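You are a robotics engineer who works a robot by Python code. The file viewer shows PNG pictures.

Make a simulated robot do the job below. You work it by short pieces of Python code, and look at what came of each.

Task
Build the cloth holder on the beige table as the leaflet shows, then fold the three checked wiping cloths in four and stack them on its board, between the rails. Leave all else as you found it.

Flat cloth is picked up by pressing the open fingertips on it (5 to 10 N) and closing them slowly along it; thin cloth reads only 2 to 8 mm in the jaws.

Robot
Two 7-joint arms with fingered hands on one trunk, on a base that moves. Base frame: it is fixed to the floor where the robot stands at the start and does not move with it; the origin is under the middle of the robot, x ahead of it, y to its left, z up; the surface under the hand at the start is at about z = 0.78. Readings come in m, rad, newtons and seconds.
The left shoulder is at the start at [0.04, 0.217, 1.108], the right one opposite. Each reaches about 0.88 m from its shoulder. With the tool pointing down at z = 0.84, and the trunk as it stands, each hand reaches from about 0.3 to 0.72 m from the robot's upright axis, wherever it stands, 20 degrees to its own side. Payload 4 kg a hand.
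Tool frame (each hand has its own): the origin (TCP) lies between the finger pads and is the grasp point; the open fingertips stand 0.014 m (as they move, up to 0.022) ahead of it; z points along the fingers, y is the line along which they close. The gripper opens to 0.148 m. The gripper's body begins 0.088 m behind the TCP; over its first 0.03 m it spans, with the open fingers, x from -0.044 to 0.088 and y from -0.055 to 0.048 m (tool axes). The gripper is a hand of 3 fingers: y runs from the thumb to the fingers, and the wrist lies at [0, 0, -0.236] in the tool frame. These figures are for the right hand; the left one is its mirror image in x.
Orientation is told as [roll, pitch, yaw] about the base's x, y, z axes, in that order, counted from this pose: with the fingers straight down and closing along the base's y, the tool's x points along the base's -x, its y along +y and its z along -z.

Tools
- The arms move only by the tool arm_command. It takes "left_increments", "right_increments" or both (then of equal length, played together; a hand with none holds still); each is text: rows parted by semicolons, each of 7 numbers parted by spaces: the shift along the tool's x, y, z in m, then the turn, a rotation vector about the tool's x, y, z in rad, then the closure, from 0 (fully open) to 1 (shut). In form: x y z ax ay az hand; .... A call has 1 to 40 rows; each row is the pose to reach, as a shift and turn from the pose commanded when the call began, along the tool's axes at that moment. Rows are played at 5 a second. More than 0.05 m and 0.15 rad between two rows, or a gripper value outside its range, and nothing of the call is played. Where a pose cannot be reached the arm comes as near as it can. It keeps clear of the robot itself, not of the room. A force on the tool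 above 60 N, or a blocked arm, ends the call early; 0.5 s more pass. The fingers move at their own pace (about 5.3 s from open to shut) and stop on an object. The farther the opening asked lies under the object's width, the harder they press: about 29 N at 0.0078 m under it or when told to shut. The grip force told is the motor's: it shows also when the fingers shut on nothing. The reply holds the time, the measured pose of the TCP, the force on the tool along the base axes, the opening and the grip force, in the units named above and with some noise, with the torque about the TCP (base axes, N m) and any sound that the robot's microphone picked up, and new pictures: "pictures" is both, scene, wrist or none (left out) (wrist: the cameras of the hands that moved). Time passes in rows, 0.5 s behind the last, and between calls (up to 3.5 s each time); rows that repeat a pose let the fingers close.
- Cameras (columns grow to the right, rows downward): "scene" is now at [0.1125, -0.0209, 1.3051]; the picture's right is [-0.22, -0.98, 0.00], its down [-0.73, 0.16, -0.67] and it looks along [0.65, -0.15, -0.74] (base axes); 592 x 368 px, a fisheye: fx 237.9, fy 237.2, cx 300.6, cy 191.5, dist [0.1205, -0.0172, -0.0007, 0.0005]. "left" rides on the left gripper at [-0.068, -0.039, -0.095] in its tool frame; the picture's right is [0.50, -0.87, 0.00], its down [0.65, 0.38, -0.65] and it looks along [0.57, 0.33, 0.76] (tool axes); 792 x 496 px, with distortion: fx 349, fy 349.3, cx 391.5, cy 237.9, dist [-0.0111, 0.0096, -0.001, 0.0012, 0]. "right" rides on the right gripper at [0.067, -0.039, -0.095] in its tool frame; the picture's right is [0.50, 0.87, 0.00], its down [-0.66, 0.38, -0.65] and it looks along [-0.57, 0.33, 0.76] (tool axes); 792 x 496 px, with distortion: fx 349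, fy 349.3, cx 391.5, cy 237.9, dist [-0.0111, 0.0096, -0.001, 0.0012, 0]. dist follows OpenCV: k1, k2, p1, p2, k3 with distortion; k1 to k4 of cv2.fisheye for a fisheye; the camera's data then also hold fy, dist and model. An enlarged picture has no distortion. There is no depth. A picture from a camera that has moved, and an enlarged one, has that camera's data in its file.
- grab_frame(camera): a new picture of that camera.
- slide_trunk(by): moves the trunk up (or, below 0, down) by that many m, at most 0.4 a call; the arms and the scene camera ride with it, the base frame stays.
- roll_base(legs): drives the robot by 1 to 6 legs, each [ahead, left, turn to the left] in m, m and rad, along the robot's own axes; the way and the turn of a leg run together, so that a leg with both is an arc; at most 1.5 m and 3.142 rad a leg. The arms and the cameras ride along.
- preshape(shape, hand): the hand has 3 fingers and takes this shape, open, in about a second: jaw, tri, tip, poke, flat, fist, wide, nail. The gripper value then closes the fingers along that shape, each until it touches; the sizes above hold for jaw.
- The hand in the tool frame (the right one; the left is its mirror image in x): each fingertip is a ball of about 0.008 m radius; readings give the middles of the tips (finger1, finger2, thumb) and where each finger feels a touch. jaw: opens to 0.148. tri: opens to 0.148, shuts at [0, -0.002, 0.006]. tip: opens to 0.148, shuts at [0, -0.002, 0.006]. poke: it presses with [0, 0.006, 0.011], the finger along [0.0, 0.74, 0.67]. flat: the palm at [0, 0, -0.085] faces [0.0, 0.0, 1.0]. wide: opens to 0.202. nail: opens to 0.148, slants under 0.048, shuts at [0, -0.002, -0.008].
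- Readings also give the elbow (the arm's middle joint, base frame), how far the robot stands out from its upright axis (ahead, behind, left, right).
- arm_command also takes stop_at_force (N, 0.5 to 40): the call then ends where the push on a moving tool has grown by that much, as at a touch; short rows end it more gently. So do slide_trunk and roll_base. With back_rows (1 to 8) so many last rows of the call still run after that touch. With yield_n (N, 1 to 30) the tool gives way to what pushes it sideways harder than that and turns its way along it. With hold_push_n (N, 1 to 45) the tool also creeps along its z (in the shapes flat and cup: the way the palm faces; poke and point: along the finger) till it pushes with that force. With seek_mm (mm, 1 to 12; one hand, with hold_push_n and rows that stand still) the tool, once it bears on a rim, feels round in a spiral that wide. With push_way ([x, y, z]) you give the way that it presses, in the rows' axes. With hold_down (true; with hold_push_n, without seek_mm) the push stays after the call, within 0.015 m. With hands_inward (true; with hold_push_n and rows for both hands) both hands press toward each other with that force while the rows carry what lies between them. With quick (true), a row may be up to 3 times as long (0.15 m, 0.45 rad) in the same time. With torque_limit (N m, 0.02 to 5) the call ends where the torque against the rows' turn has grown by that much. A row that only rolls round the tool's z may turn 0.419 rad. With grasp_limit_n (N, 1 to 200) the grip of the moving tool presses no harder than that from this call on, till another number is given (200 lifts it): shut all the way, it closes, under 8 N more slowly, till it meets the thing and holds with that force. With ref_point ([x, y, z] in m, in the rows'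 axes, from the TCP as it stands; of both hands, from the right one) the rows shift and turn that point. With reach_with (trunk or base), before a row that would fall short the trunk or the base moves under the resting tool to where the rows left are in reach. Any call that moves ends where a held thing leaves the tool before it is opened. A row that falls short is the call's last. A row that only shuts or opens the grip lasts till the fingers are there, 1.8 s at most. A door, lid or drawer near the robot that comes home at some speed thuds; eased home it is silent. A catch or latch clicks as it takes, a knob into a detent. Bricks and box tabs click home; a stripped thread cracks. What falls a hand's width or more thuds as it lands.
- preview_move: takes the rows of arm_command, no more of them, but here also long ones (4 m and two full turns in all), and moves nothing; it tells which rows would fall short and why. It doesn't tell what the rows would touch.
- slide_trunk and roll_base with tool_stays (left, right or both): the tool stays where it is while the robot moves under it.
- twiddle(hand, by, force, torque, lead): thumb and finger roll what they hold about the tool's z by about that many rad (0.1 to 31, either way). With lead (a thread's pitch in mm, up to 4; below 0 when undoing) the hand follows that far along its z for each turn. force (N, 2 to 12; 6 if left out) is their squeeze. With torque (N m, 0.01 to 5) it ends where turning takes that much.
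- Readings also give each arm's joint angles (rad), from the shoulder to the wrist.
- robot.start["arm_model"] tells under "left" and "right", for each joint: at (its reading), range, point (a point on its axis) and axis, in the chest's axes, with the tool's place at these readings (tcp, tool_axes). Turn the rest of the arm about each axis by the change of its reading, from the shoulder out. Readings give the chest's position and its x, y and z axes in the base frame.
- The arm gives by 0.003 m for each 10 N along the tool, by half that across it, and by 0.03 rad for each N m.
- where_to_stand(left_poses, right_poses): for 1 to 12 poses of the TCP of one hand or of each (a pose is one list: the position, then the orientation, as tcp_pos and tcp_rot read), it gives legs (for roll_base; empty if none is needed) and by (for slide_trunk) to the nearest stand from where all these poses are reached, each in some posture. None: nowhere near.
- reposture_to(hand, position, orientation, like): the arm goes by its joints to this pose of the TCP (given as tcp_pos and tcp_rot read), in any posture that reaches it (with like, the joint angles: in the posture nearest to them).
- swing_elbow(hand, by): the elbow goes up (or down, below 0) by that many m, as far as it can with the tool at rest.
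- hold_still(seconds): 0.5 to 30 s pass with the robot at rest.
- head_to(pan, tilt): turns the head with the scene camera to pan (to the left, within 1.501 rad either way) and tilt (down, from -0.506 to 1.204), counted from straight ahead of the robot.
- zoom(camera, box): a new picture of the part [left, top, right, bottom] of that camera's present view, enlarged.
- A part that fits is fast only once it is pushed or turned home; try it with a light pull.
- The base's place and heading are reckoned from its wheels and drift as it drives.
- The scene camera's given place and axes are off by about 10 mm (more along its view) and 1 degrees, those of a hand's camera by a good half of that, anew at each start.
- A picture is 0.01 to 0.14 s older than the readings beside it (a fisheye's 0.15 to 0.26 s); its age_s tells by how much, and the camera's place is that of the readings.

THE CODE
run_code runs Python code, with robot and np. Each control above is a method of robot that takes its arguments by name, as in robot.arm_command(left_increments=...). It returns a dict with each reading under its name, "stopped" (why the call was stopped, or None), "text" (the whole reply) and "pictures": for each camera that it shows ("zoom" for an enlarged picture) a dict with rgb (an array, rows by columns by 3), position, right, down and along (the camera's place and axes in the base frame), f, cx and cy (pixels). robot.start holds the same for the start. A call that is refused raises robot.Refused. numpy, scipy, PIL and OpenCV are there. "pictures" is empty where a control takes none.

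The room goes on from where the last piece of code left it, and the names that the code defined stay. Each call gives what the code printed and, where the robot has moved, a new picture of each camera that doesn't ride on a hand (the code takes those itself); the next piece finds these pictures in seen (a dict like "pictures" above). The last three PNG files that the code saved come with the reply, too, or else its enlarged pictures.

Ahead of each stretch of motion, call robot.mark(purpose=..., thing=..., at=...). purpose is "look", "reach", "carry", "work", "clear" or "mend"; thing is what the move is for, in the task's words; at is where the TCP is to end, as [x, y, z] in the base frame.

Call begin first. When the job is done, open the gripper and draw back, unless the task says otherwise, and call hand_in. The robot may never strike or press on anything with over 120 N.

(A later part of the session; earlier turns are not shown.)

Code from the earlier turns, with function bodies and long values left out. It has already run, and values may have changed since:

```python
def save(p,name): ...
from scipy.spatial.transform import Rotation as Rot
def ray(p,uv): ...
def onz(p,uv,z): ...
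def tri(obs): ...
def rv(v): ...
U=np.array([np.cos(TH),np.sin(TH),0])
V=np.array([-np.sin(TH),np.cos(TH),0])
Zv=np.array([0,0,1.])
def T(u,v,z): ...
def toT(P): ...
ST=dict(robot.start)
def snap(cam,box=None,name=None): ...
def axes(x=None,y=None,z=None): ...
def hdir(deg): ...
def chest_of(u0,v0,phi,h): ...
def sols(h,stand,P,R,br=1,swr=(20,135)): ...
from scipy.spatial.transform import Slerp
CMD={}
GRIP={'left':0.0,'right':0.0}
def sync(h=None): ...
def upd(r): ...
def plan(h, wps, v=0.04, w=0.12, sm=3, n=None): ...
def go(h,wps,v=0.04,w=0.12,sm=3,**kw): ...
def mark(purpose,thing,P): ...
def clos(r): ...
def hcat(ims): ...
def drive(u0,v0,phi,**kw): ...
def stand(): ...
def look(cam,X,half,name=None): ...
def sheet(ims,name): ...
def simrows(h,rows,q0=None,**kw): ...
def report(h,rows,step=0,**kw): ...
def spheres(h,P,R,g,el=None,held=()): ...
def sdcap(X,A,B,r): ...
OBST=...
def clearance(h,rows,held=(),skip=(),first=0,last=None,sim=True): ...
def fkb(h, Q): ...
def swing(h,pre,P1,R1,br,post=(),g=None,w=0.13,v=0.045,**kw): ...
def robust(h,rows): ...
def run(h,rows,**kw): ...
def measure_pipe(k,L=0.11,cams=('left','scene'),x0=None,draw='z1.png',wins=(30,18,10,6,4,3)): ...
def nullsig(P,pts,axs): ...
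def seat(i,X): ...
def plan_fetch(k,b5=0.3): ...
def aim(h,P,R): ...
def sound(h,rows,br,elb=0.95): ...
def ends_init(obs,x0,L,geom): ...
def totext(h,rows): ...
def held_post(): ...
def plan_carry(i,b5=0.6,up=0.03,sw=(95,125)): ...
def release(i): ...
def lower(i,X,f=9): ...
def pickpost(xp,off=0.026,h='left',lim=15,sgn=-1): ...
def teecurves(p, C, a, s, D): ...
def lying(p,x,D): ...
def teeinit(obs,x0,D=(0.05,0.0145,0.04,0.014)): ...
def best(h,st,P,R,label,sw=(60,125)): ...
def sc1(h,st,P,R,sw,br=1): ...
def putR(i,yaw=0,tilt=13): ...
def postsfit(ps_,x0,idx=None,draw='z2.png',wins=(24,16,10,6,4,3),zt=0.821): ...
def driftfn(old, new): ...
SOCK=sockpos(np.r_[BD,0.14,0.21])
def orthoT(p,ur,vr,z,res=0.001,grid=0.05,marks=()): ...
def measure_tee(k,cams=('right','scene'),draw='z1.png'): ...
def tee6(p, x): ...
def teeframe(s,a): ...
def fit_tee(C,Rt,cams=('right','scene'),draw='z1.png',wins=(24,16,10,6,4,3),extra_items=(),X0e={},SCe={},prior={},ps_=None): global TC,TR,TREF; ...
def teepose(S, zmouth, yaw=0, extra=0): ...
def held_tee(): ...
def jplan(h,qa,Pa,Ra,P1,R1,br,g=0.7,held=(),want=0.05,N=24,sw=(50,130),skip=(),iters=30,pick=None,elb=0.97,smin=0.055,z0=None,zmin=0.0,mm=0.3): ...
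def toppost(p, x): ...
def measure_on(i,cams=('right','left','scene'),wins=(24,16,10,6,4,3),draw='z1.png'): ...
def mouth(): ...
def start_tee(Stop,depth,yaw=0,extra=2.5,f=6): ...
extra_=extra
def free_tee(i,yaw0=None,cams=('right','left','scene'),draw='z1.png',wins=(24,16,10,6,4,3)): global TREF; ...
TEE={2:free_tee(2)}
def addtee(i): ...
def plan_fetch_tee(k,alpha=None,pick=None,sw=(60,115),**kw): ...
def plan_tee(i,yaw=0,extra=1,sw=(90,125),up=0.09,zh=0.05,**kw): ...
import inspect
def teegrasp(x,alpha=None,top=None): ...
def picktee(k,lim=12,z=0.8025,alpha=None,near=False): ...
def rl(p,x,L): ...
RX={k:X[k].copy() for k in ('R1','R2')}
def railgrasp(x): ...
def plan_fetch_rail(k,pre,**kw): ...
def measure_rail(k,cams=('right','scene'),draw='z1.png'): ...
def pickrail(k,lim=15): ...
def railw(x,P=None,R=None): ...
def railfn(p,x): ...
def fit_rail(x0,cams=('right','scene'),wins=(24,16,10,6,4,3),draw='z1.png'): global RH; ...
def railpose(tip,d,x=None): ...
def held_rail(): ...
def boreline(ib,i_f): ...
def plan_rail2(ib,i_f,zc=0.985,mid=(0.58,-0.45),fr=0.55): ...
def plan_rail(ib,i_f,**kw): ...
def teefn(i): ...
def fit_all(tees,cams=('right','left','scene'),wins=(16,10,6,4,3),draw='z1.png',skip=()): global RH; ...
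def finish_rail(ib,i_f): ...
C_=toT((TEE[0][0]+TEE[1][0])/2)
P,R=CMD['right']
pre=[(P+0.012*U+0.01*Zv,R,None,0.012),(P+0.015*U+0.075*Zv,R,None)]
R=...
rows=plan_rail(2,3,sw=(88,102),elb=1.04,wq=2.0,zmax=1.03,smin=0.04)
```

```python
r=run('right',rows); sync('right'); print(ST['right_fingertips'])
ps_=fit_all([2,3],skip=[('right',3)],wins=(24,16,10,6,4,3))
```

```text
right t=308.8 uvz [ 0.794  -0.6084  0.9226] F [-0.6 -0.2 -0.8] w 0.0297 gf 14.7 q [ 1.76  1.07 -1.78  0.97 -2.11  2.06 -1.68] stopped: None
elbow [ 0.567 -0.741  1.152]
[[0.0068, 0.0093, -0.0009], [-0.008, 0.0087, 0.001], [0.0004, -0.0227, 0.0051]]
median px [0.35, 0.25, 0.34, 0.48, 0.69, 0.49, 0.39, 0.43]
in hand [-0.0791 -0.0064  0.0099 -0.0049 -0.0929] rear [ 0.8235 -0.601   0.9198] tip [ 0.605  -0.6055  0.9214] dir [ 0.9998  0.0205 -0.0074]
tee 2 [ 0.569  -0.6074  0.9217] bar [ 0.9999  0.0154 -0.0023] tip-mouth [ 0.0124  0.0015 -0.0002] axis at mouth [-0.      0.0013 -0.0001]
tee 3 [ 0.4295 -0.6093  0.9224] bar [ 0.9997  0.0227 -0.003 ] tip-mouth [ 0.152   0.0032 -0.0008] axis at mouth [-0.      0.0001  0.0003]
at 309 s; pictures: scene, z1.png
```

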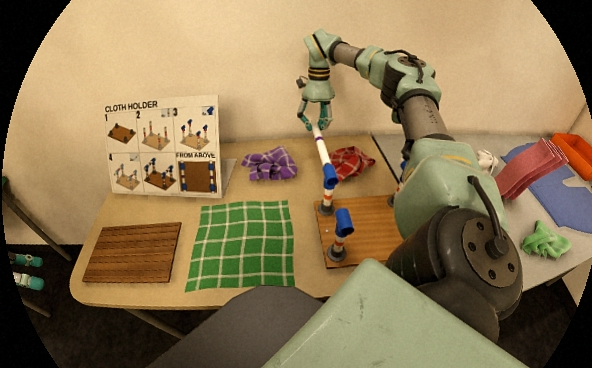

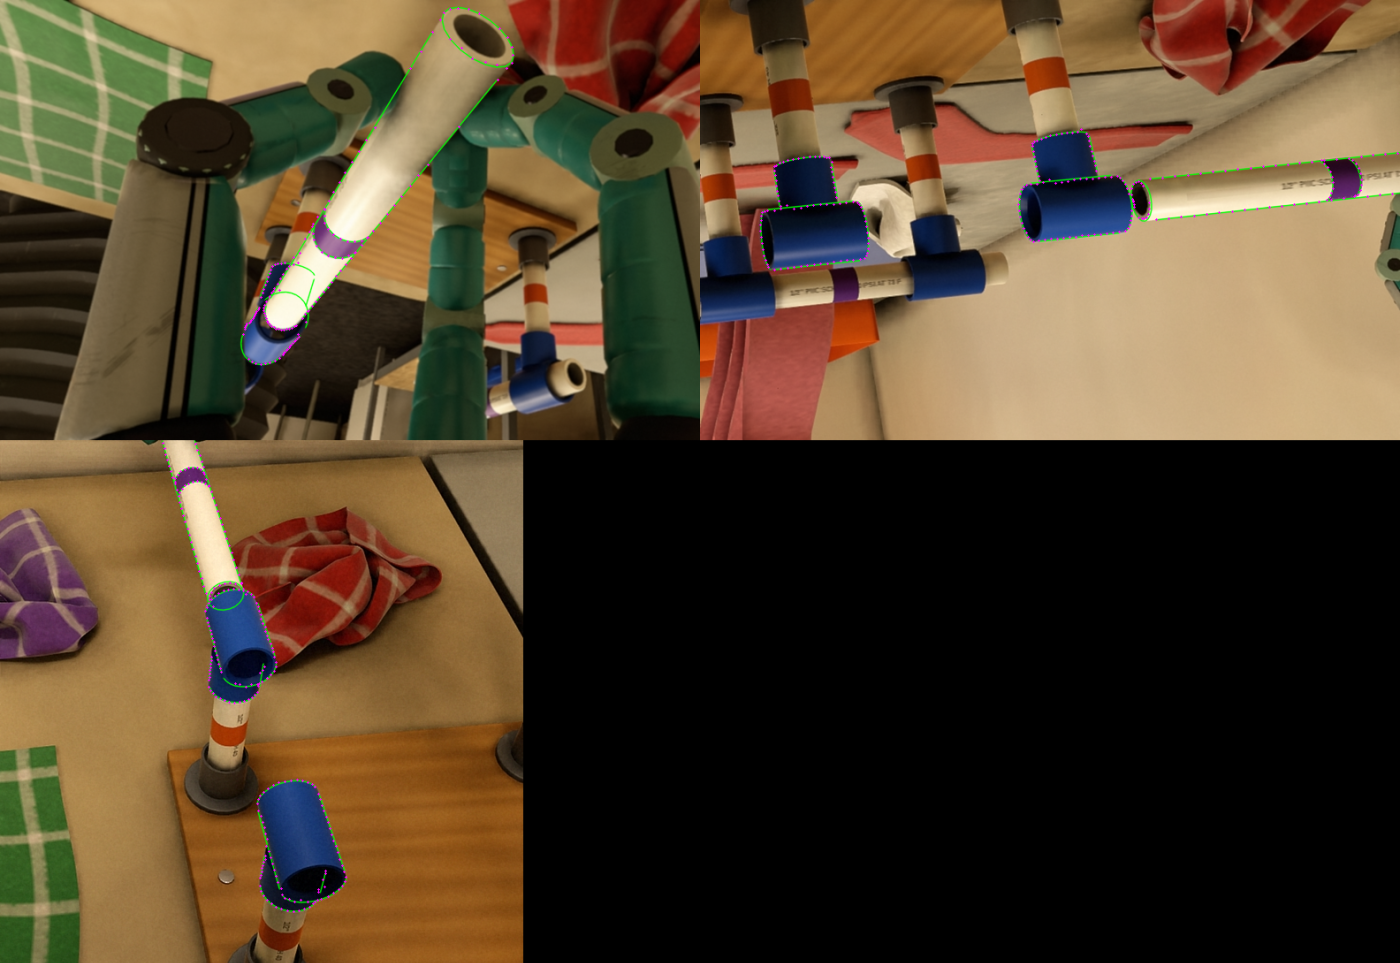

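```python
d,Mb,Mf=boreline(2,3)
Pa,Ra=railpose(Mb+0.005*d,d); Pb,_=railpose(Mb-0.012*d,d); Pc,_=railpose(Mf+0.012*d,d)
mark('work','slide the rail through the tees',railpose(Mf-0.02*d,d)[0])
r=go('right',[(Pa,Ra,None,0.003,3),(Pb,Ra,None,0.003),(Pc,Ra,None,0.005)],sm=1,stop_at_force=4); extra_(r)
sync('right'); ps_=fit_all([2,3])
```

```text
right t=315.9 uvz [ 0.653  -0.6122  0.9243] F [-0.5  0.2 -0.9] w 0.0297 gf 14.9 q [ 1.78  1.4  -1.68  1.77 -2.14  2.09 -1.19] stopped: None
{'stops so far': 1}
median px [0.77, 0.24, 0.54, 0.98, 0.48, 0.6, 0.39, 0.32, 0.51]
in hand [-0.0789 -0.0061  0.0098 -0.0064 -0.0975] rear [ 0.6827 -0.6053  0.9222] tip [ 0.4642 -0.6081  0.9228] dir [ 0.9999  0.0132 -0.0027]
tee 2 [ 0.5692 -0.6076  0.9219] bar [ 0.9999  0.0069 -0.0132] tip-mouth [-0.1286 -0.0007  0.0012] axis at mouth [-0.      0.0009  0.0009]
tee 3 [ 0.4297 -0.6099  0.9224] bar [ 0.9998  0.0206 -0.004 ] tip-mouth [0.0109 0.0013 0.0004] axis at mouth [-0.      0.0012  0.0005]
at 316 s; pictures: scene, z1.png
```

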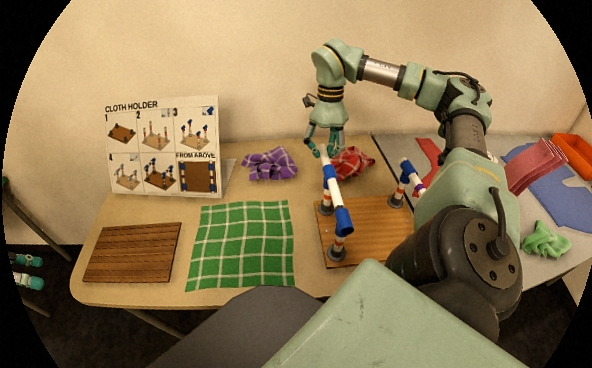

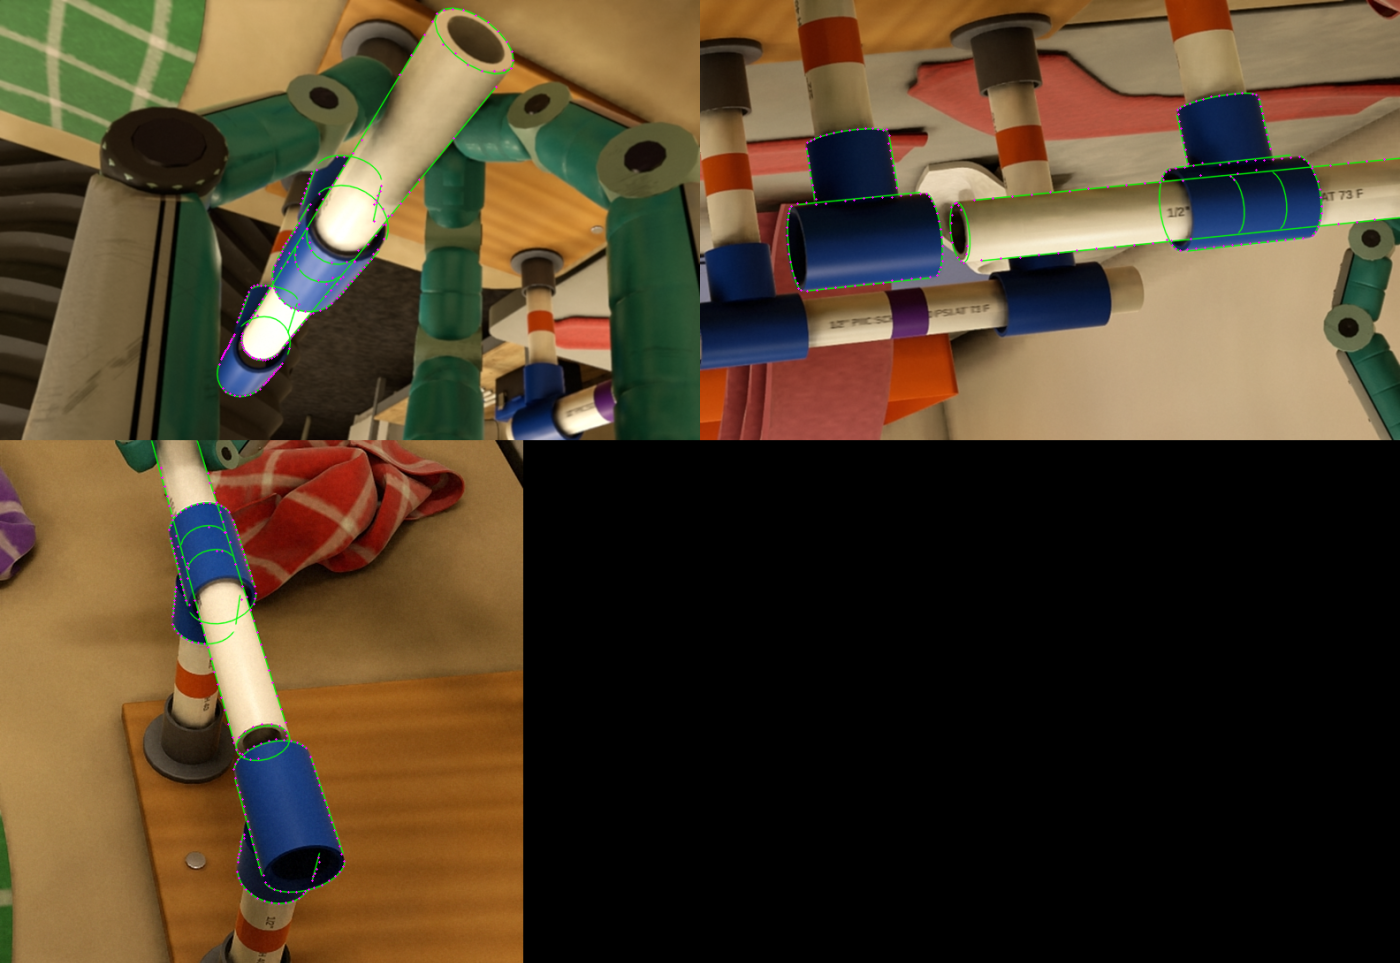

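```python
d,Mb,Mf=boreline(2,3)
Pa,Ra=railpose(Mf+0.005*d,d); Pb,_=railpose(Mf-0.019*d,d); print(toT(Pb))
r=go('right',[(Pa,Ra,None,0.003,2),(Pb,Ra,None,0.004)],sm=1,stop_at_force=4); extra_(r)
if not r['stopped'] and abs(r['right_wrist_force'][0])<2:
    goal=finish_rail(2,3)
look('left',[TEE[2][0]+0.1*U,TEE[3][0]-0.06*U,SOCK[2]+0.79*Zv],25,'z2.png'); look('scene',[T(0.39,-0.56,0.79),T(0.62,-0.56,0.95),T(0.62,-0.86,0.95),T(0.39,-0.86,0.79)],10,'z1.png');
```

```text
[ 0.6231 -0.6131  0.9237]
right t=318.1 uvz [ 0.6233 -0.6131  0.9236] F [-0.4  0.1 -0.8] w 0.0297 gf 15.3 q [ 1.78  1.44 -1.67  1.9  -2.14  2.1  -1.11] stopped: None
{'stops so far': 1}
right t=321.1 uvz [ 0.6679 -0.634   0.9262] F [-0.6  0.4  0.1] w 0.0413 gf 0.2 q [ 1.79  1.41 -1.68  1.7  -2.17  2.13 -1.3 ] stopped: None
[[0.0244, 0.0145, 0.0058], [-0.0241, 0.016, 0.0062], [0.0004, -0.0293, 0.006]]
right t=323.8 uvz [ 0.618  -0.6353  0.9266] F [-0.1 -0.2  0. ] w 0.0413 gf 0.0 q [ 1.78  1.49 -1.66  1.92 -2.16  2.14 -1.17] stopped: None
{'stops so far': 1}
at 324 s; pictures: scene, z2.png, z1.png
```

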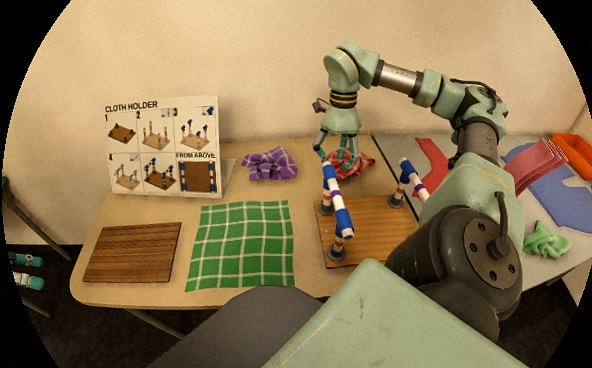

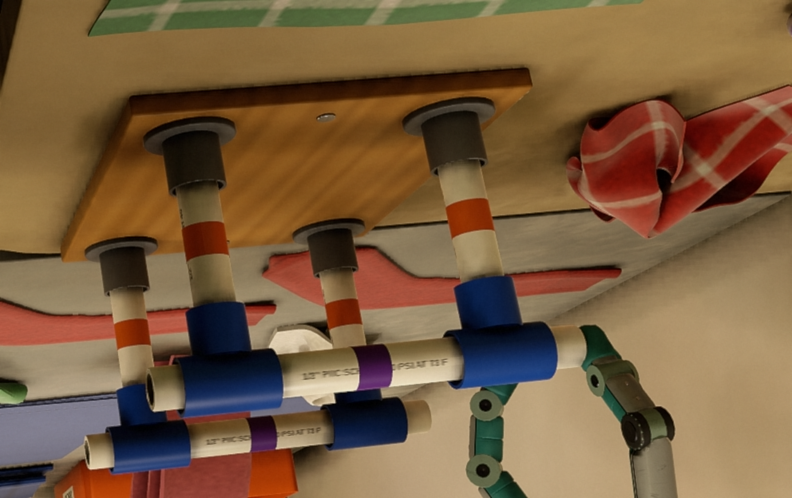

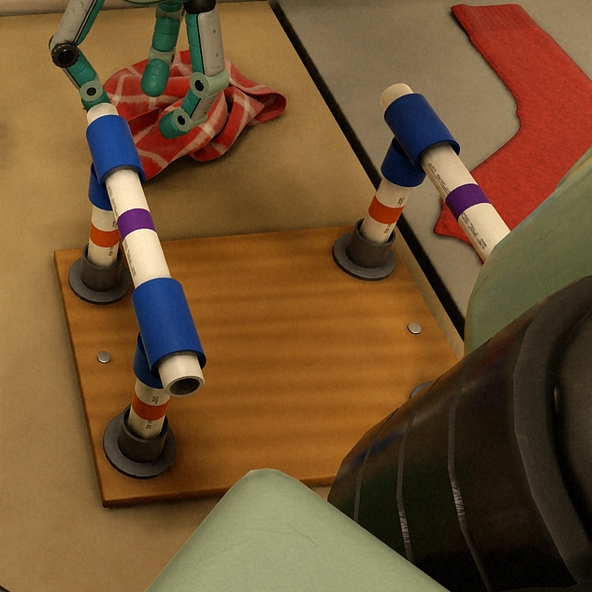

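```python
C_=toT((TEE[2][0]+TEE[3][0])/2)
OBST['railL']=(lambda C:lambda X:sdcap(X,C-np.array([0.105,0,0]),C+np.array([0.105,0,0]),0.012))(C_)
snap('scene',[100,90,225,205],'z1.png')
pp_=look('scene',[T(0.68,-0.32,0.78),T(0.88,-0.32,0.82),T(0.88,-0.55,0.82),T(0.68,-0.55,0.78)],3,'z2.png')
pg_=look('scene',[T(0.35,-0.22,0.78),T(0.65,-0.22,0.78),T(0.65,-0.52,0.78),T(0.35,-0.52,0.78)],3,'z3.png')
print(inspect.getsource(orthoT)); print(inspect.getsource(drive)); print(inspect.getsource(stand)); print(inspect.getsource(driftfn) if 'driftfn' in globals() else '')
```

```text
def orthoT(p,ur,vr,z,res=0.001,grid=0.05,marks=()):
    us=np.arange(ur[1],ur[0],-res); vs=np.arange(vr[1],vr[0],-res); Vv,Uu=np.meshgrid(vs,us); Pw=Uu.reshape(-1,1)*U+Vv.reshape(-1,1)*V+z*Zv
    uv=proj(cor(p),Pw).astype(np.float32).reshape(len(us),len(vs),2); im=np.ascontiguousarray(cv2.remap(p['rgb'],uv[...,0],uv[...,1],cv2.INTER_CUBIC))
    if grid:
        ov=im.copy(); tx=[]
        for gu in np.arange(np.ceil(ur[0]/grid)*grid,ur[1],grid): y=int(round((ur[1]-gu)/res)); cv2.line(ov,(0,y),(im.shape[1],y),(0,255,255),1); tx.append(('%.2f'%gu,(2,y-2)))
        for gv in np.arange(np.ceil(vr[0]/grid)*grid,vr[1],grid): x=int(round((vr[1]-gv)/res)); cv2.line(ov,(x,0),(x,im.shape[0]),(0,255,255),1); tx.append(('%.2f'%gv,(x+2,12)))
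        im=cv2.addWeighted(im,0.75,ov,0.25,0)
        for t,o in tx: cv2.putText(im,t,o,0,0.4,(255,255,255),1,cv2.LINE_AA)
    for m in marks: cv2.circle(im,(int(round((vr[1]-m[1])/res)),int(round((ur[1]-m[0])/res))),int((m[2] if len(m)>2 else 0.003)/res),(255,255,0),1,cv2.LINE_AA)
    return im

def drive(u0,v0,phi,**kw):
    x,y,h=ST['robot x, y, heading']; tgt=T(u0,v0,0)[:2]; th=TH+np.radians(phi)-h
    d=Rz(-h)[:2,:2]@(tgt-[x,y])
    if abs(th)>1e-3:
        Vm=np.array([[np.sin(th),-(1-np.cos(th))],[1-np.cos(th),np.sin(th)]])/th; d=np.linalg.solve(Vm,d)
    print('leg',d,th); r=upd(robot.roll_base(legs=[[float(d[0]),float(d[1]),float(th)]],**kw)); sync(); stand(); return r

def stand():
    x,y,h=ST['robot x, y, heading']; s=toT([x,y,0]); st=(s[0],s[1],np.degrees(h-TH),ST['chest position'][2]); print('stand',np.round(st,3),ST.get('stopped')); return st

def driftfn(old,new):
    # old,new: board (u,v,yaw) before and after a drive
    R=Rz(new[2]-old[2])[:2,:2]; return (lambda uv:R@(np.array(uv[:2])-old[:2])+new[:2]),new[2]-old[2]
at 324 s; pictures: z1.png, z2.png, z3.png
```

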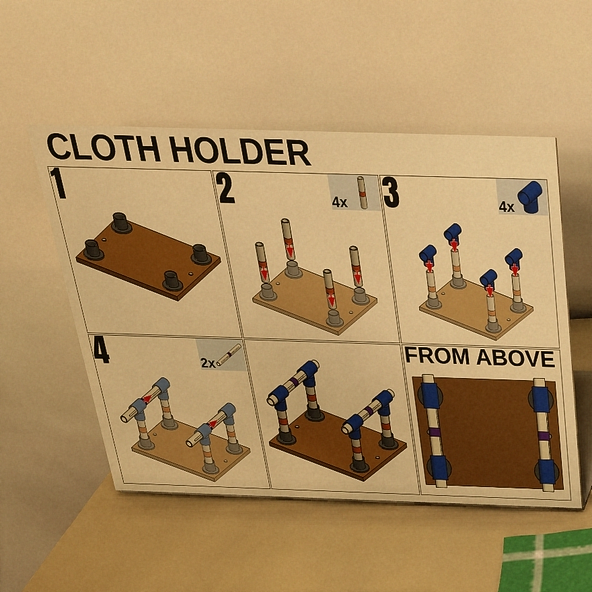

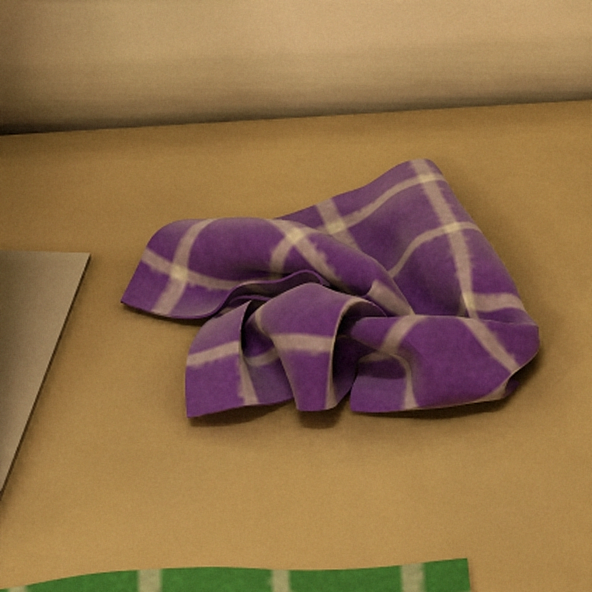

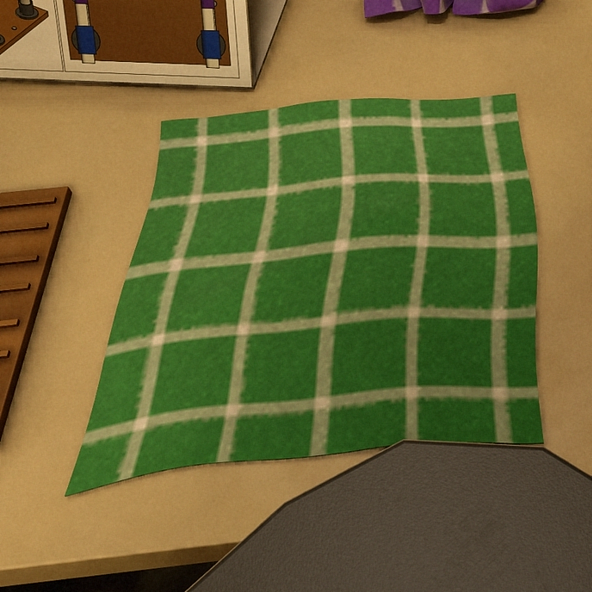

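```python
pa_=look('scene',[T(0.33,-0.15,0.78),T(0.9,-0.15,0.78),T(0.9,-0.62,0.78),T(0.33,-0.62,0.78)],2)
im=orthoT(pa_,(0.32,0.92),(-0.64,-0.14),0.781,res=0.0007); save(im,'z1.png')
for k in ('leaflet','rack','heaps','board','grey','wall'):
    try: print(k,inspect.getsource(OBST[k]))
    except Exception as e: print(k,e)
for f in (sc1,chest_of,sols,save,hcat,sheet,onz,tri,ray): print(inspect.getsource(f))
```

```text
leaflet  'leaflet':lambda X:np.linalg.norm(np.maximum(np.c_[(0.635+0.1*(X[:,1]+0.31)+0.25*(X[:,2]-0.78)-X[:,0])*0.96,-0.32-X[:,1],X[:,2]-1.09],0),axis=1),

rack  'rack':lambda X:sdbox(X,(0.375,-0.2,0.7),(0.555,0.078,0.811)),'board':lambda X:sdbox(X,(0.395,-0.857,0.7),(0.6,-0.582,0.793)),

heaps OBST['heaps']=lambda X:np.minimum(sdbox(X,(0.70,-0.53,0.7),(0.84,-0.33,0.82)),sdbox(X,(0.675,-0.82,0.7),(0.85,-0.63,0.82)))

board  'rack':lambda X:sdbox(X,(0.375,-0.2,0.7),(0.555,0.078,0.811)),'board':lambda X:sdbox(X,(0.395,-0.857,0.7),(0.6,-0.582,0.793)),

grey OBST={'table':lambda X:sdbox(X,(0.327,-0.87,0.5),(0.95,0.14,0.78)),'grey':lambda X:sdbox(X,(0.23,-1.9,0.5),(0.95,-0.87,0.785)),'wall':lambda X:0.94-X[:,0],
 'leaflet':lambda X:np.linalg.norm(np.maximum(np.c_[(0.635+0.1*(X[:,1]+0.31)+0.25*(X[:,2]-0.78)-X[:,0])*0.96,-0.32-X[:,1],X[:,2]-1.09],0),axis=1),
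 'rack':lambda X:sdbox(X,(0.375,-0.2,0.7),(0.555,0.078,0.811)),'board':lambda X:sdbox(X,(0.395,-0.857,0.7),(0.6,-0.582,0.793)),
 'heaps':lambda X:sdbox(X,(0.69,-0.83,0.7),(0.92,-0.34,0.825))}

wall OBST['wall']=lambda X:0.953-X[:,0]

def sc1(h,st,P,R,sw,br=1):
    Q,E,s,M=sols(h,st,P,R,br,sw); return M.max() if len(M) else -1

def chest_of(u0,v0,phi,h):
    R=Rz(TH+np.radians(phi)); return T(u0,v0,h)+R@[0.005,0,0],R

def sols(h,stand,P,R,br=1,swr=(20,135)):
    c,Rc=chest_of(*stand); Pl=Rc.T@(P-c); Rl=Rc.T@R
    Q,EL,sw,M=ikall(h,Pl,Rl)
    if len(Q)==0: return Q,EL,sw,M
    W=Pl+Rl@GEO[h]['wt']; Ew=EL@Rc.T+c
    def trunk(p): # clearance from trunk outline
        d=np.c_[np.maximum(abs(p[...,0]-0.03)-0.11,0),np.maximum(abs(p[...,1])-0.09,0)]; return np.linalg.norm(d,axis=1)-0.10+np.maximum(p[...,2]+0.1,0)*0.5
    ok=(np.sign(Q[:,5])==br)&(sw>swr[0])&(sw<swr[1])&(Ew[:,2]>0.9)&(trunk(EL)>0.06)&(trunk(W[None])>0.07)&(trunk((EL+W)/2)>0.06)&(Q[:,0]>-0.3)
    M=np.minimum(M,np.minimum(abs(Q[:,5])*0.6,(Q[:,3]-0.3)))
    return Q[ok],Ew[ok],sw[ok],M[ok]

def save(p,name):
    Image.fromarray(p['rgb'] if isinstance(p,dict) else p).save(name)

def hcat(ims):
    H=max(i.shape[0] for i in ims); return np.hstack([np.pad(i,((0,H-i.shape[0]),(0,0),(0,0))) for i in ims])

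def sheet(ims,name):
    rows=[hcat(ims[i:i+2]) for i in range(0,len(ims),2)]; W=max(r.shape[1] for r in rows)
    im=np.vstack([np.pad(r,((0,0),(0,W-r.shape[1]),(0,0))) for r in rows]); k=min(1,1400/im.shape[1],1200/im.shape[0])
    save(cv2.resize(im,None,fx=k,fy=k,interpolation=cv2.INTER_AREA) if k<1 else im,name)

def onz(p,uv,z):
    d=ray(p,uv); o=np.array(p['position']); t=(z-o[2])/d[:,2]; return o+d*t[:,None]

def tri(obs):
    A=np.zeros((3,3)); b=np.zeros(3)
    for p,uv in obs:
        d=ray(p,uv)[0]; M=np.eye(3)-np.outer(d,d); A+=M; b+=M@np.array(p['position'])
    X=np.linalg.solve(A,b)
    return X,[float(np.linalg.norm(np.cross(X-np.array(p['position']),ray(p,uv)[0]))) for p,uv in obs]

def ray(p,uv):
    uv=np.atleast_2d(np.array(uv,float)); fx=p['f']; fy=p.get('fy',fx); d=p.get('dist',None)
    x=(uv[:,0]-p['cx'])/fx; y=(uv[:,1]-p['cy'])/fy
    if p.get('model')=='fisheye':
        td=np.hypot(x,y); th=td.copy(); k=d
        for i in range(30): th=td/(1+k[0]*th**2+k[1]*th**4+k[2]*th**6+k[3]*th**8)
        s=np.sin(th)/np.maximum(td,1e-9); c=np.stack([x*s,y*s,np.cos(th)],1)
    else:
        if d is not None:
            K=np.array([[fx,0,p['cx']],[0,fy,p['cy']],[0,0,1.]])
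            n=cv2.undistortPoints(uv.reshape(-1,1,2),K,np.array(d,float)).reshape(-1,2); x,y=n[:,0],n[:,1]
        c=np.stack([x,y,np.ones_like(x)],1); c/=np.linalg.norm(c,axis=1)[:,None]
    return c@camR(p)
at 324 s; pictures: z1.png
```

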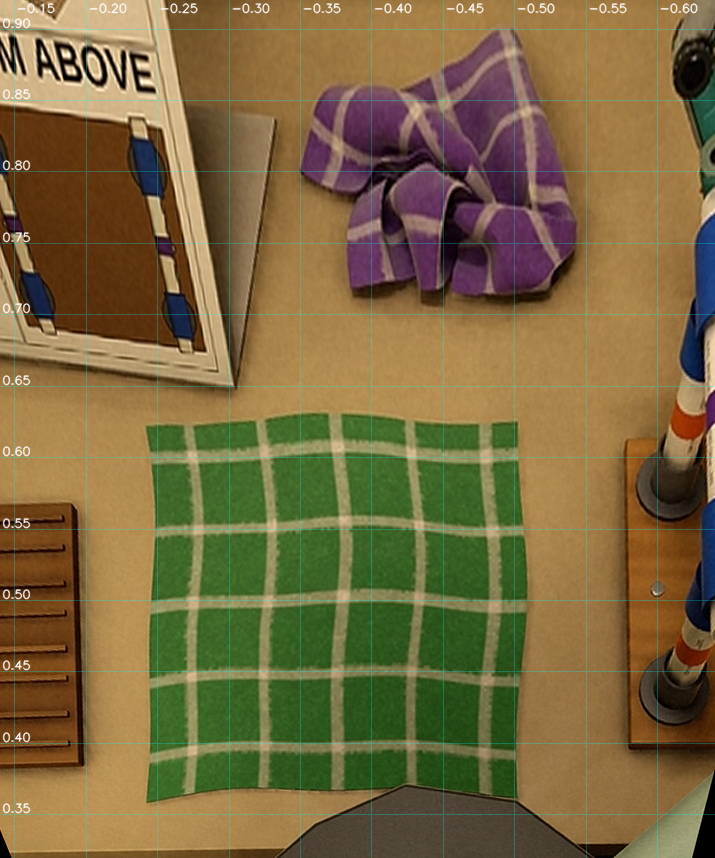

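```python
def Rv(h,psi,lean=None):
    # tool straight down, hand camera toward psi (deg, table frame); lean: horizontal vector (deg) by which the wrist leans
    R=axes(x=hdir(psi-(30 if h=='right' else 150)),z=-Zv)
    if lean is not None:
        l=lean[0]*U+lean[1]*V; R=rv(np.radians(1)*np.cross(Zv,l))@R
    return R
print(np.round(toT(Rv('left',-45)@np.array([-0.068,-0.039,-0.095])),3),np.round(toT(Rv('right',45,(10,0))@np.array([0,0,-0.236])),3))
poses=[('left',(0.38,-0.262,0.795),-45,None),('right',(0.38,-0.482,0.795),45,None),
('left',(0.38,-0.262,0.97),-45,None),('right',(0.38,-0.482,0.97),45,None),
('left',(0.55,-0.265,0.81),-45,(15,0)),('right',(0.55,-0.48,0.81),45,(15,0)),
('left',(0.55,-0.48,0.795),0,None),('right',(0.45,-0.48,0.795),120,None),
('right',(0.71,-0.39,0.8),45,(-10,-5)),('right',(0.70,-0.65,0.8),45,None),('right',(0.55,-0.713,0.82),0,None),('right',(0.45,-0.713,0.82),0,None),('right',(0.5,-0.45,1.2),45,(0,-30)),('left',(0.5,-0.26,1.08),-45,None),('right',(0.5,-0.48,1.08),45,None)]
for st in [(0.03,-0.40,0,1.121),(0.03,-0.42,10,1.121),(0.03,-0.45,10,1.121),(0.03,-0.45,18,1.121),(0.03,-0.42,10,1.2)]:
    print(st,[round(sc1(h,st,T(*p),Rv(h,psi,ln),(55,135)),2) for h,p,psi,ln in poses])
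```

```text
[ 0.056 -0.055  0.095] [0.041 0.    0.232]
(0.03, -0.4, 0, 1.121) [np.float64(0.23), np.float64(0.3), np.float64(0.23), np.float64(0.29), np.float64(0.79), np.float64(0.68), np.float64(0.35), np.float64(0.55), np.float64(0.17), np.float64(0.23), np.float64(0.73), np.float64(0.48), np.float64(0.93), np.float64(0.83), np.float64(0.8)]
(0.03, -0.42, 10, 1.121) [np.float64(0.36), np.float64(0.19), np.float64(0.35), np.float64(0.18), np.float64(0.56), np.float64(0.86), np.float64(0.16), np.float64(0.43), np.float64(0.58), np.float64(0.66), np.float64(0.71), np.float64(0.34), np.float64(0.87), np.float64(0.76), np.float64(0.76)]
(0.03, -0.45, 10, 1.121) [np.float64(0.34), np.float64(0.25), np.float64(0.34), np.float64(0.24), np.float64(0.62), np.float64(0.82), np.float64(0.25), np.float64(0.48), np.float64(0.46), np.float64(0.66), np.float64(0.7), np.float64(0.31), np.float64(0.9), np.float64(0.82), np.float64(0.8)]
(0.03, -0.45, 18, 1.121) [np.float64(0.46), np.float64(0.14), np.float64(0.45), np.float64(0.13), np.float64(0.38), np.float64(0.86), np.float64(0.04), np.float64(0.36), np.float64(0.74), np.float64(0.78), np.float64(0.6), np.float64(0.22), np.float64(0.78), np.float64(0.64), np.float64(0.68)]
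(0.03, -0.42, 10, 1.2) [np.float64(0.46), np.float64(0.31), np.float64(0.31), np.float64(0.14), np.float64(0.52), np.float64(0.84), np.float64(0.12), np.float64(0.53), np.float64(0.4), np.float64(0.5), np.float64(0.71), np.float64(0.42), np.float64(0.69), np.float64(0.8), np.float64(0.64)]
at 324 s; pictures: none, as the robot has not moved
```

```python
for st in [(0.01,-0.42,0,1.121),(0.01,-0.43,5,1.121),(0.01,-0.45,5,1.121),(0.0,-0.43,5,1.121),(0.01,-0.43,5,1.16),(0.02,-0.44,5,1.16)]:
    print(st,[float(round(sc1(h,st,T(*p),Rv(h,psi,ln),(55,135)),2)) for h,p,psi,ln in poses])
st=(0.01,-0.43,5,1.121)
for h,p,psi,ln in poses[:6]:
    Q,E,s,M=sols(h,st,T(*p),Rv(h,psi,ln),1,(50,135)); print(h,p)
    for q,m,e,s_ in list(zip(Q,M,E,s))[::3]: print('   ',np.round(q,2),round(m,2),np.round(toT(e),2),round(s_))
```

```text
(0.01, -0.42, 0, 1.121) [0.29, 0.39, 0.28, 0.39, 0.79, 0.58, 0.38, 0.65, -1.0, -1.0, 0.74, 0.55, 0.86, 0.81, 0.73]
(0.01, -0.43, 5, 1.121) [0.35, 0.34, 0.35, 0.33, 0.67, 0.7, 0.28, 0.59, -1.0, 0.22, 0.73, 0.47, 0.93, 0.82, 0.81]
(0.01, -0.45, 5, 1.121) [0.34, 0.38, 0.34, 0.37, 0.71, 0.65, 0.34, 0.63, -1.0, 0.22, 0.73, 0.46, 0.9, 0.82, 0.76]
(0.0, -0.43, 5, 1.121) [0.39, 0.37, 0.38, 0.37, 0.64, 0.68, 0.26, 0.63, -1.0, -1.0, 0.74, 0.51, 0.93, 0.8, 0.8]
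(0.01, -0.43, 5, 1.16) [0.4, 0.39, 0.32, 0.31, 0.65, 0.68, 0.26, 0.63, -1.0, 0.06, 0.75, 0.5, 0.94, 0.83, 0.83]
(0.02, -0.44, 5, 1.16) [0.36, 0.37, 0.28, 0.29, 0.7, 0.68, 0.31, 0.61, -1.0, 0.28, 0.74, 0.46, 0.9, 0.82, 0.82]
left (0.38, -0.262, 0.795)
    [ 1.07  0.61 -1.27  2.16 -2.71  2.25 -1.28] 0.15 [ 0.3  -0.    0.98] 72
    [ 1.36  0.64 -1.64  2.16 -2.38  1.82 -0.95] 0.35 [0.32 0.01 1.06] 90
    [ 1.65  0.58 -2.01  2.16 -2.15  1.43 -0.73] 0.35 [ 0.34 -0.01  1.13] 108
    [ 1.87  0.44 -2.33  2.16 -1.96  1.06 -0.56] 0.24 [ 0.35 -0.05  1.2 ] 126
right (0.38, -0.482, 0.795)
    [ 1.11  0.48 -1.35  2.17 -2.72  2.25 -0.94] 0.15 [ 0.39 -0.76  0.98] 72
    [ 1.38  0.49 -1.68  2.17 -2.39  1.82 -0.62] 0.34 [ 0.41 -0.76  1.06] 90
    [ 1.64  0.43 -2.    2.17 -2.16  1.43 -0.39] 0.34 [ 0.42 -0.74  1.13] 108
    [ 1.85  0.3  -2.28  2.17 -1.97  1.06 -0.22] 0.29 [ 0.42 -0.7   1.2 ] 126
left (0.38, -0.262, 0.97)
    [ 1.39  0.54 -1.03  2.17 -2.64  2.75 -1.5 ] 0.11 [ 0.34 -0.02  1.08] 66
    [ 1.66  0.63 -1.38  2.17 -2.12  2.15 -1.1 ] 0.35 [0.32 0.01 1.16] 84
    [ 1.95  0.63 -1.76  2.17 -1.82  1.73 -0.96] 0.35 [0.31 0.01 1.23] 102
    [ 2.22  0.54 -2.11  2.17 -1.56  1.36 -0.92] 0.35 [ 0.28 -0.02  1.31] 120
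right (0.38, -0.482, 0.97)
    [ 1.4   0.4  -1.05  2.18 -2.63  2.75 -1.16] 0.11 [ 0.42 -0.73  1.08] 66
    [ 1.65  0.48 -1.36  2.18 -2.11  2.15 -0.77] 0.33 [ 0.42 -0.75  1.16] 84
    [ 1.92  0.49 -1.69  2.18 -1.82  1.73 -0.63] 0.33 [ 0.4  -0.76  1.23] 102
    [ 2.18  0.43 -2.01  2.18 -1.56  1.36 -0.58] 0.33 [ 0.37 -0.74  1.31] 120
left (0.55, -0.265, 0.81)
    [ 1.25  0.24 -1.17  1.05 -2.76  2.42 -2.08] 0.1 [ 0.37 -0.12  1.02] 66
    [ 1.39  0.27 -1.49  1.05 -2.3   2.12 -1.86] 0.56 [ 0.38 -0.11  1.06] 84
    [ 1.53  0.26 -1.81  1.05 -1.9   1.87 -1.75] 0.66 [ 0.38 -0.11  1.1 ] 102
    [ 1.65  0.2  -2.12  1.05 -1.54  1.65 -1.72] 0.44 [ 0.39 -0.13  1.14] 120
right (0.55, -0.48, 0.81)
    [ 1.18  0.24 -1.07  1.17 -2.85  2.49 -1.89] 0.01 [ 0.41 -0.67  1.  ] 60
    [ 1.33  0.29 -1.39  1.17 -2.36  2.16 -1.62] 0.5 [ 0.42 -0.69  1.04] 78
    [ 1.48  0.29 -1.71  1.17 -1.96  1.87 -1.49] 0.7 [ 0.43 -0.69  1.09] 96
    [ 1.63  0.25 -2.03  1.17 -1.6   1.62 -1.44] 0.54 [ 0.43 -0.67  1.13] 114
    [ 1.76  0.17 -2.33  1.17 -1.24  1.42 -1.47] 0.24 [ 0.43 -0.65  1.17] 132
at 324 s; pictures: none, as the robot has not moved
```

```python
NS=(0.015,-0.44,4.0)
def rel_to_now(P,R,st):
    # the pose now that rides to (P,R) when the base goes to st
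    c1,R1=chest_of(st[0],st[1],st[2],ST['chest position'][2]); s=stand(); c0,R0=chest_of(*s)
    return c0+R0@R1.T@(P-c1),R0@R1.T@R
P1,R1=rel_to_now(T(0.41,-0.60,1.0),Rv('right',45),NS); print(toT(P1))
sync('right'); P,R=CMD['right']
rows=plan('right',[(P+0.012*U+0.012*Zv,R,None,0.012),(P+0.015*U+0.075*Zv,R,None),(P1,R1,clos(0.03))])
print(report('right',rows,step=2)); print(clearance('right',rows,first=3))
rows_b=swing('right',[(P+0.012*U+0.012*Zv,R,None,0.012),(P+0.015*U+0.07*Zv,R,None)],P1,R1,1,g=clos(0.03),want=0.04,sw=(88,105),wq=2.0,zmin=0.97,zmax=1.05,elb=1.08); print(clearance('right',rows_b,first=3)); report('right',rows_b,step=2)
```

```text
stand [ 0.043 -0.5   40.5    1.12 ] None
[ 0.4557 -0.3938  1.    ]
0 [ 1.78  1.49 -1.65  1.92 -2.16  2.14 -1.17] tcp [ 0.618 -0.635  0.927] el [ 0.49 -0.87  1.13]
2 [ 1.82  1.47 -1.64  1.87 -2.2   2.22 -1.24] tcp [ 0.629 -0.635  0.946] el [ 0.5  -0.87  1.14]
4 [ 1.94  1.41 -1.62  1.85 -2.27  2.44 -1.37] tcp [ 0.622 -0.621  0.998] el [ 0.51 -0.85  1.15]
6 [ 1.9   1.31 -1.55  2.01 -2.15  2.35 -1.26] tcp [ 0.58  -0.563  1.001] el [ 0.53 -0.82  1.16]
8 [ 1.84  1.15 -1.48  2.13 -2.06  2.25 -1.15] tcp [ 0.535 -0.501  1.001] el [ 0.55 -0.77  1.17]
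10 [ 1.8   0.95 -1.43  2.19 -2.02  2.19 -1.08] tcp [ 0.49 -0.44  1.  ] el [ 0.57 -0.7   1.18]
12 [ 1.78  0.79 -1.41  2.19 -2.01  2.15 -1.07] tcp [ 0.457 -0.396  1.   ] el [ 0.58 -0.64  1.18]
13 [ 1.78  0.78 -1.41  2.19 -2.01  2.15 -1.07] tcp [ 0.456 -0.394  1.   ] el [ 0.58 -0.64  1.18]
{'n': 14, 'q': array([ 1.78,  0.78, -1.41,  2.19, -2.01,  2.15, -1.07]), 'margin': 0.32, 'j': 4, 'err': 0.0017, 'elbz': 1.131, 'elb': array([ 0.58, -0.64,  1.18]), 'dq': 0.13, 'tcpz': 0.927}
{'railL': (0.033, 3, 'tip'), 'tee2': (0.04, 3, 'tip')}
jplan cost 0.2 end err 0.0049 0.000 clear 0.043 sig 0.091 [ 1.85  0.79 -1.51  2.17 -1.95  2.06 -1.05]
{'n': 14, 'q': array([ 1.85,  0.79, -1.5 ,  2.19, -1.95,  2.06, -1.03]), 'margin': 0.32, 'j': 4, 'err': 0.0018, 'elbz': 1.131, 'elb': array([ 0.57, -0.64,  1.2 ]), 'dq': 0.13, 'tcpz': 0.927}
{'railL': (0.035, 3, 'tip'), 'tee2': (0.041, 3, 'tip')}
0 [ 1.78  1.49 -1.65  1.92 -2.16  2.14 -1.17] tcp [ 0.618 -0.635  0.927] el [ 0.49 -0.87  1.13]
2 [ 1.83  1.47 -1.64  1.87 -2.2   2.23 -1.25] tcp [ 0.629 -0.635  0.947] el [ 0.5  -0.87  1.14]
4 [ 1.93  1.44 -1.6   1.87 -2.22  2.38 -1.36] tcp [ 0.621 -0.622  0.995] el [ 0.5  -0.86  1.15]
6 [ 1.88  1.41 -1.53  2.01 -2.01  2.18 -1.26] tcp [ 0.58  -0.568  0.999] el [ 0.51 -0.85  1.15]
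8 [ 1.83  1.23 -1.49  2.1  -1.9   2.07 -1.15] tcp [ 0.534 -0.497  0.999] el [ 0.54 -0.8   1.16]
10 [ 1.83  0.98 -1.48  2.16 -1.91  2.05 -1.07] tcp [ 0.487 -0.431  0.999] el [ 0.57 -0.71  1.18]
12 [ 1.85  0.8  -1.5   2.19 -1.95  2.06 -1.04] tcp [ 0.457 -0.395  1.   ] el [ 0.57 -0.65  1.2 ]
13 [ 1.85  0.79 -1.5   2.19 -1.95  2.06 -1.03] tcp [ 0.456 -0.394  1.   ] el [ 0.57 -0.64  1.2 ]
at 324 s; pictures: none, as the robot has not moved
```

```python
mark('clear','cloth holder',P1)
r=run('right',rows)
mark('reach','green wiping cloth',T(0.38,-0.48,0.80))
r=drive(*NS); print(r['stopped'])
r=upd(robot.head_to(pan=-0.07,tilt=0.95)); sync()
pa_=look('scene',[T(0.33,-0.15,0.78),T(0.9,-0.15,0.78),T(0.9,-0.66,0.78),T(0.33,-0.66,0.78)],2)
im=orthoT(pa_,(0.32,0.92),(-0.7,-0.14),0.781,res=0.0007); save(im,'z1.png')
```

```text
right t=327.6 uvz [ 0.4551 -0.3937  0.9993] F [-0.2 -0.5  0. ] w 0.0429 gf 0.0 q [ 1.79  0.79 -1.42  2.2  -2.01  2.14 -1.06] stopped: None
elbow [ 0.577 -0.642  1.186]
leg [-0.0032  0.0674] -0.6370393564129584
stand [ 0.018 -0.442  3.716  1.121] None
None
at 331 s; pictures: scene, z1.png
```

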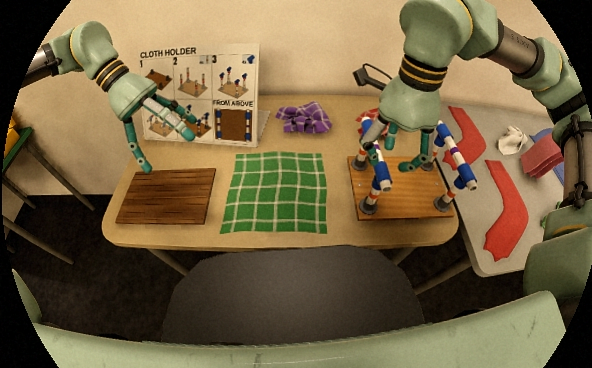

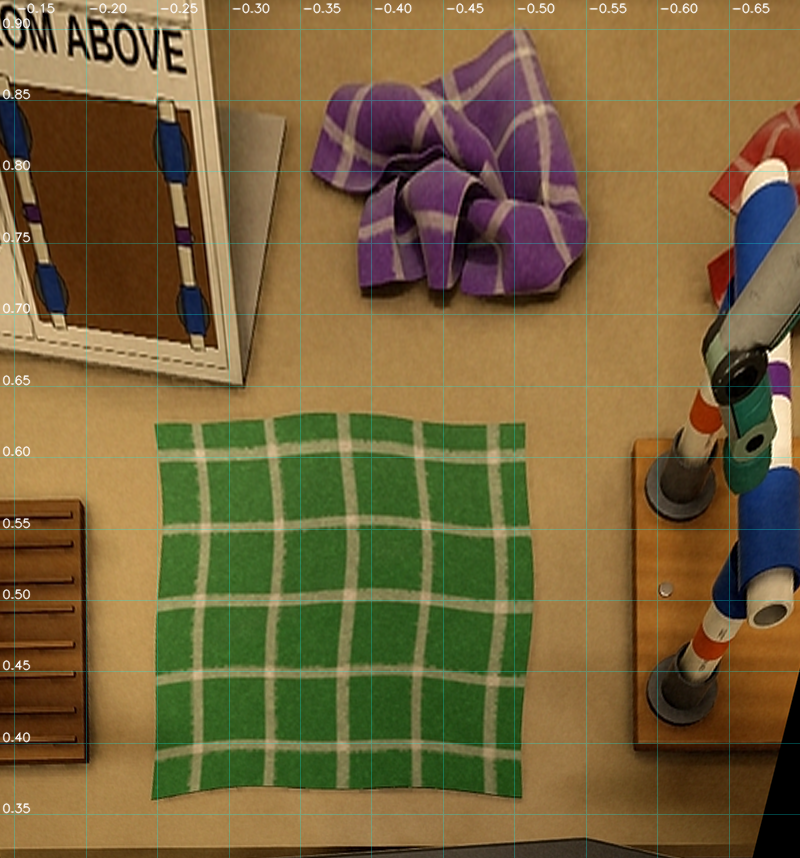

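```python
OB0=dict(OBST); DRIFT=np.array([0.001,-0.004,0.])
OBST={k:(lambda f:lambda X:f(X-DRIFT))(f) for k,f in OB0.items()}
ZT=0.7795
def stretch(h,rows,n):
    if len(rows)==n: return rows
    P0,R0=CMD[h]; A=[(P0,R0,GRIP[h])]+list(rows); t=np.linspace(0,len(rows),n+1)[1:]; k=np.arange(len(A))
    Ps=np.stack([np.interp(t,k,np.array([a[0] for a in A])[:,i]) for i in range(3)],1); gs=np.interp(t,k,[a[2] for a in A]); Rs=Slerp(k,Rot.from_matrix(np.array([a[1] for a in A])))(t).as_matrix()
    return [(p,r,float(g)) for p,r,g in zip(Ps,Rs,gs)]
def pair(rl_,rr_):
    n=max(len(rl_),len(rr_)); return {'left':stretch('left',rl_,n),'right':stretch('right',rr_,n)}
def check2(rows,first=0,skip=('table',)):
    o={h:simrows(h,rows[h]) for h in rows}; best=(9,)
    for i in range(len(rows['left'])):
        Cl,rl_,nl=spheres('left',*rows['left'][i],o['left'][i][2]); Cr,rr_,nr=spheres('right',*rows['right'][i],o['right'][i][2])
        D=np.linalg.norm(Cl[:,None]-Cr[None],axis=2)-rl_[:,None]-rr_[None]; j,k=np.unravel_index(np.argmin(D),D.shape)
        if D[j,k]<best[0]: best=(round(float(D[j,k]),3),i,nl[j],nr[k])
    print('hands',best)
    for h in rows:
        print(h,report(h,rows[h])); print('    ',{k:v for k,v in clearance(h,rows[h],first=first,skip=skip).items() if k!='other'})
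    sub=lambda x:x if len(x)<=40 else x[1::2]+[x[-1]]
    t=robot.preview_move(**{h+'_increments':totext(h,sub(rows[h])) for h in rows})['text']; print(t[:400]); return 'every row' in t
def cornerpose(h,c,diag,r0=0.032,sf=0.044,z=None):
    # c: corner (u,v); diag: direction (deg) from the corner into the cloth
    s=sf-r0/2; return T(c[0],c[1],ZT+0.0165 if z is None else z)+s*hdir(diag),Rv(h,diag)
GC={'nl':(0.360,-0.2457),'nr':(0.362,-0.5047),'fl':(0.6232,-0.2485),'fr':(0.624,-0.5075)}
PL_,RL_=cornerpose('left',GC['nl'],-45); PR_,RR_=cornerpose('right',GC['nr'],45); print(toT(PL_),toT(PR_))
g0=clos(0.032)
rl_=swing('left',[],PL_+0.07*Zv,RL_,1,post=[(PL_+0.012*Zv,RL_,None,0.02)],g=g0,want=0.04,sw=(92,105),wq=2.0,zmin=0.86,elb=1.05,v=0.035)
rr_=plan('right',[(T(0.40,-0.52,0.985),RR_,g0),(PR_+0.07*Zv,RR_,g0),(PR_+0.012*Zv,RR_,g0,0.02)])
rows=pair(rl_,rr_); check2(rows)
```

```text
[ 0.3798 -0.2655  0.796 ] [ 0.3818 -0.4849  0.796 ]
jplan cost 0.8 end err 0.0049 0.001 clear 0.047 sig 0.087 [ 1.77  0.65 -1.9   2.25 -2.03  1.56 -0.79]
{'n': 31, 'q': array([ 1.66,  0.64, -1.98,  2.24, -2.17,  1.49, -0.71]), 'margin': 0.25, 'j': 4, 'err': 0.0014, 'elbz': 1.138, 'elb': array([ 0.34, -0.  ,  1.14]), 'dq': 0.1, 'tcpz': 0.808}
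hands (0.044, 30, 'cam', 'cam')
left {'n': 31, 'q': array([ 1.66,  0.64, -1.98,  2.24, -2.17,  1.49, -0.71]), 'margin': 0.25, 'j': 4, 'err': 0.0014, 'elbz': 1.138, 'elb': array([ 0.34, -0.  ,  1.14]), 'dq': 0.1, 'tcpz': 0.808}
     {'rack': (0.032, 29, 'dip')}
right {'n': 31, 'q': array([ 1.38,  0.45, -1.62,  2.19, -2.41,  1.9 , -0.63]), 'margin': 0.29, 'j': 4, 'err': 0.0005, 'elbz': 1.055, 'elb': array([ 0.41, -0.76,  1.05]), 'dq': 0.04, 'tcpz': 0.808}
     {'tee3': (0.045, 1, 'tip'), 'railL': (0.048, 4, 'tip')}
every row is in reach
left fingertips at the last pose, as now bent (base frame): [[0.502, -0.136, 0.802], [0.36, -0.131, 0.802], [0.427, -0.256, 0.802]]
right fingertips at the last pose, as now bent (base frame): [[0.511, -0.388, 0.802], [0.465, -0.412, 0.802], [0.467, -0.362, 0.802]]
at 331 s; pictures: scene
```

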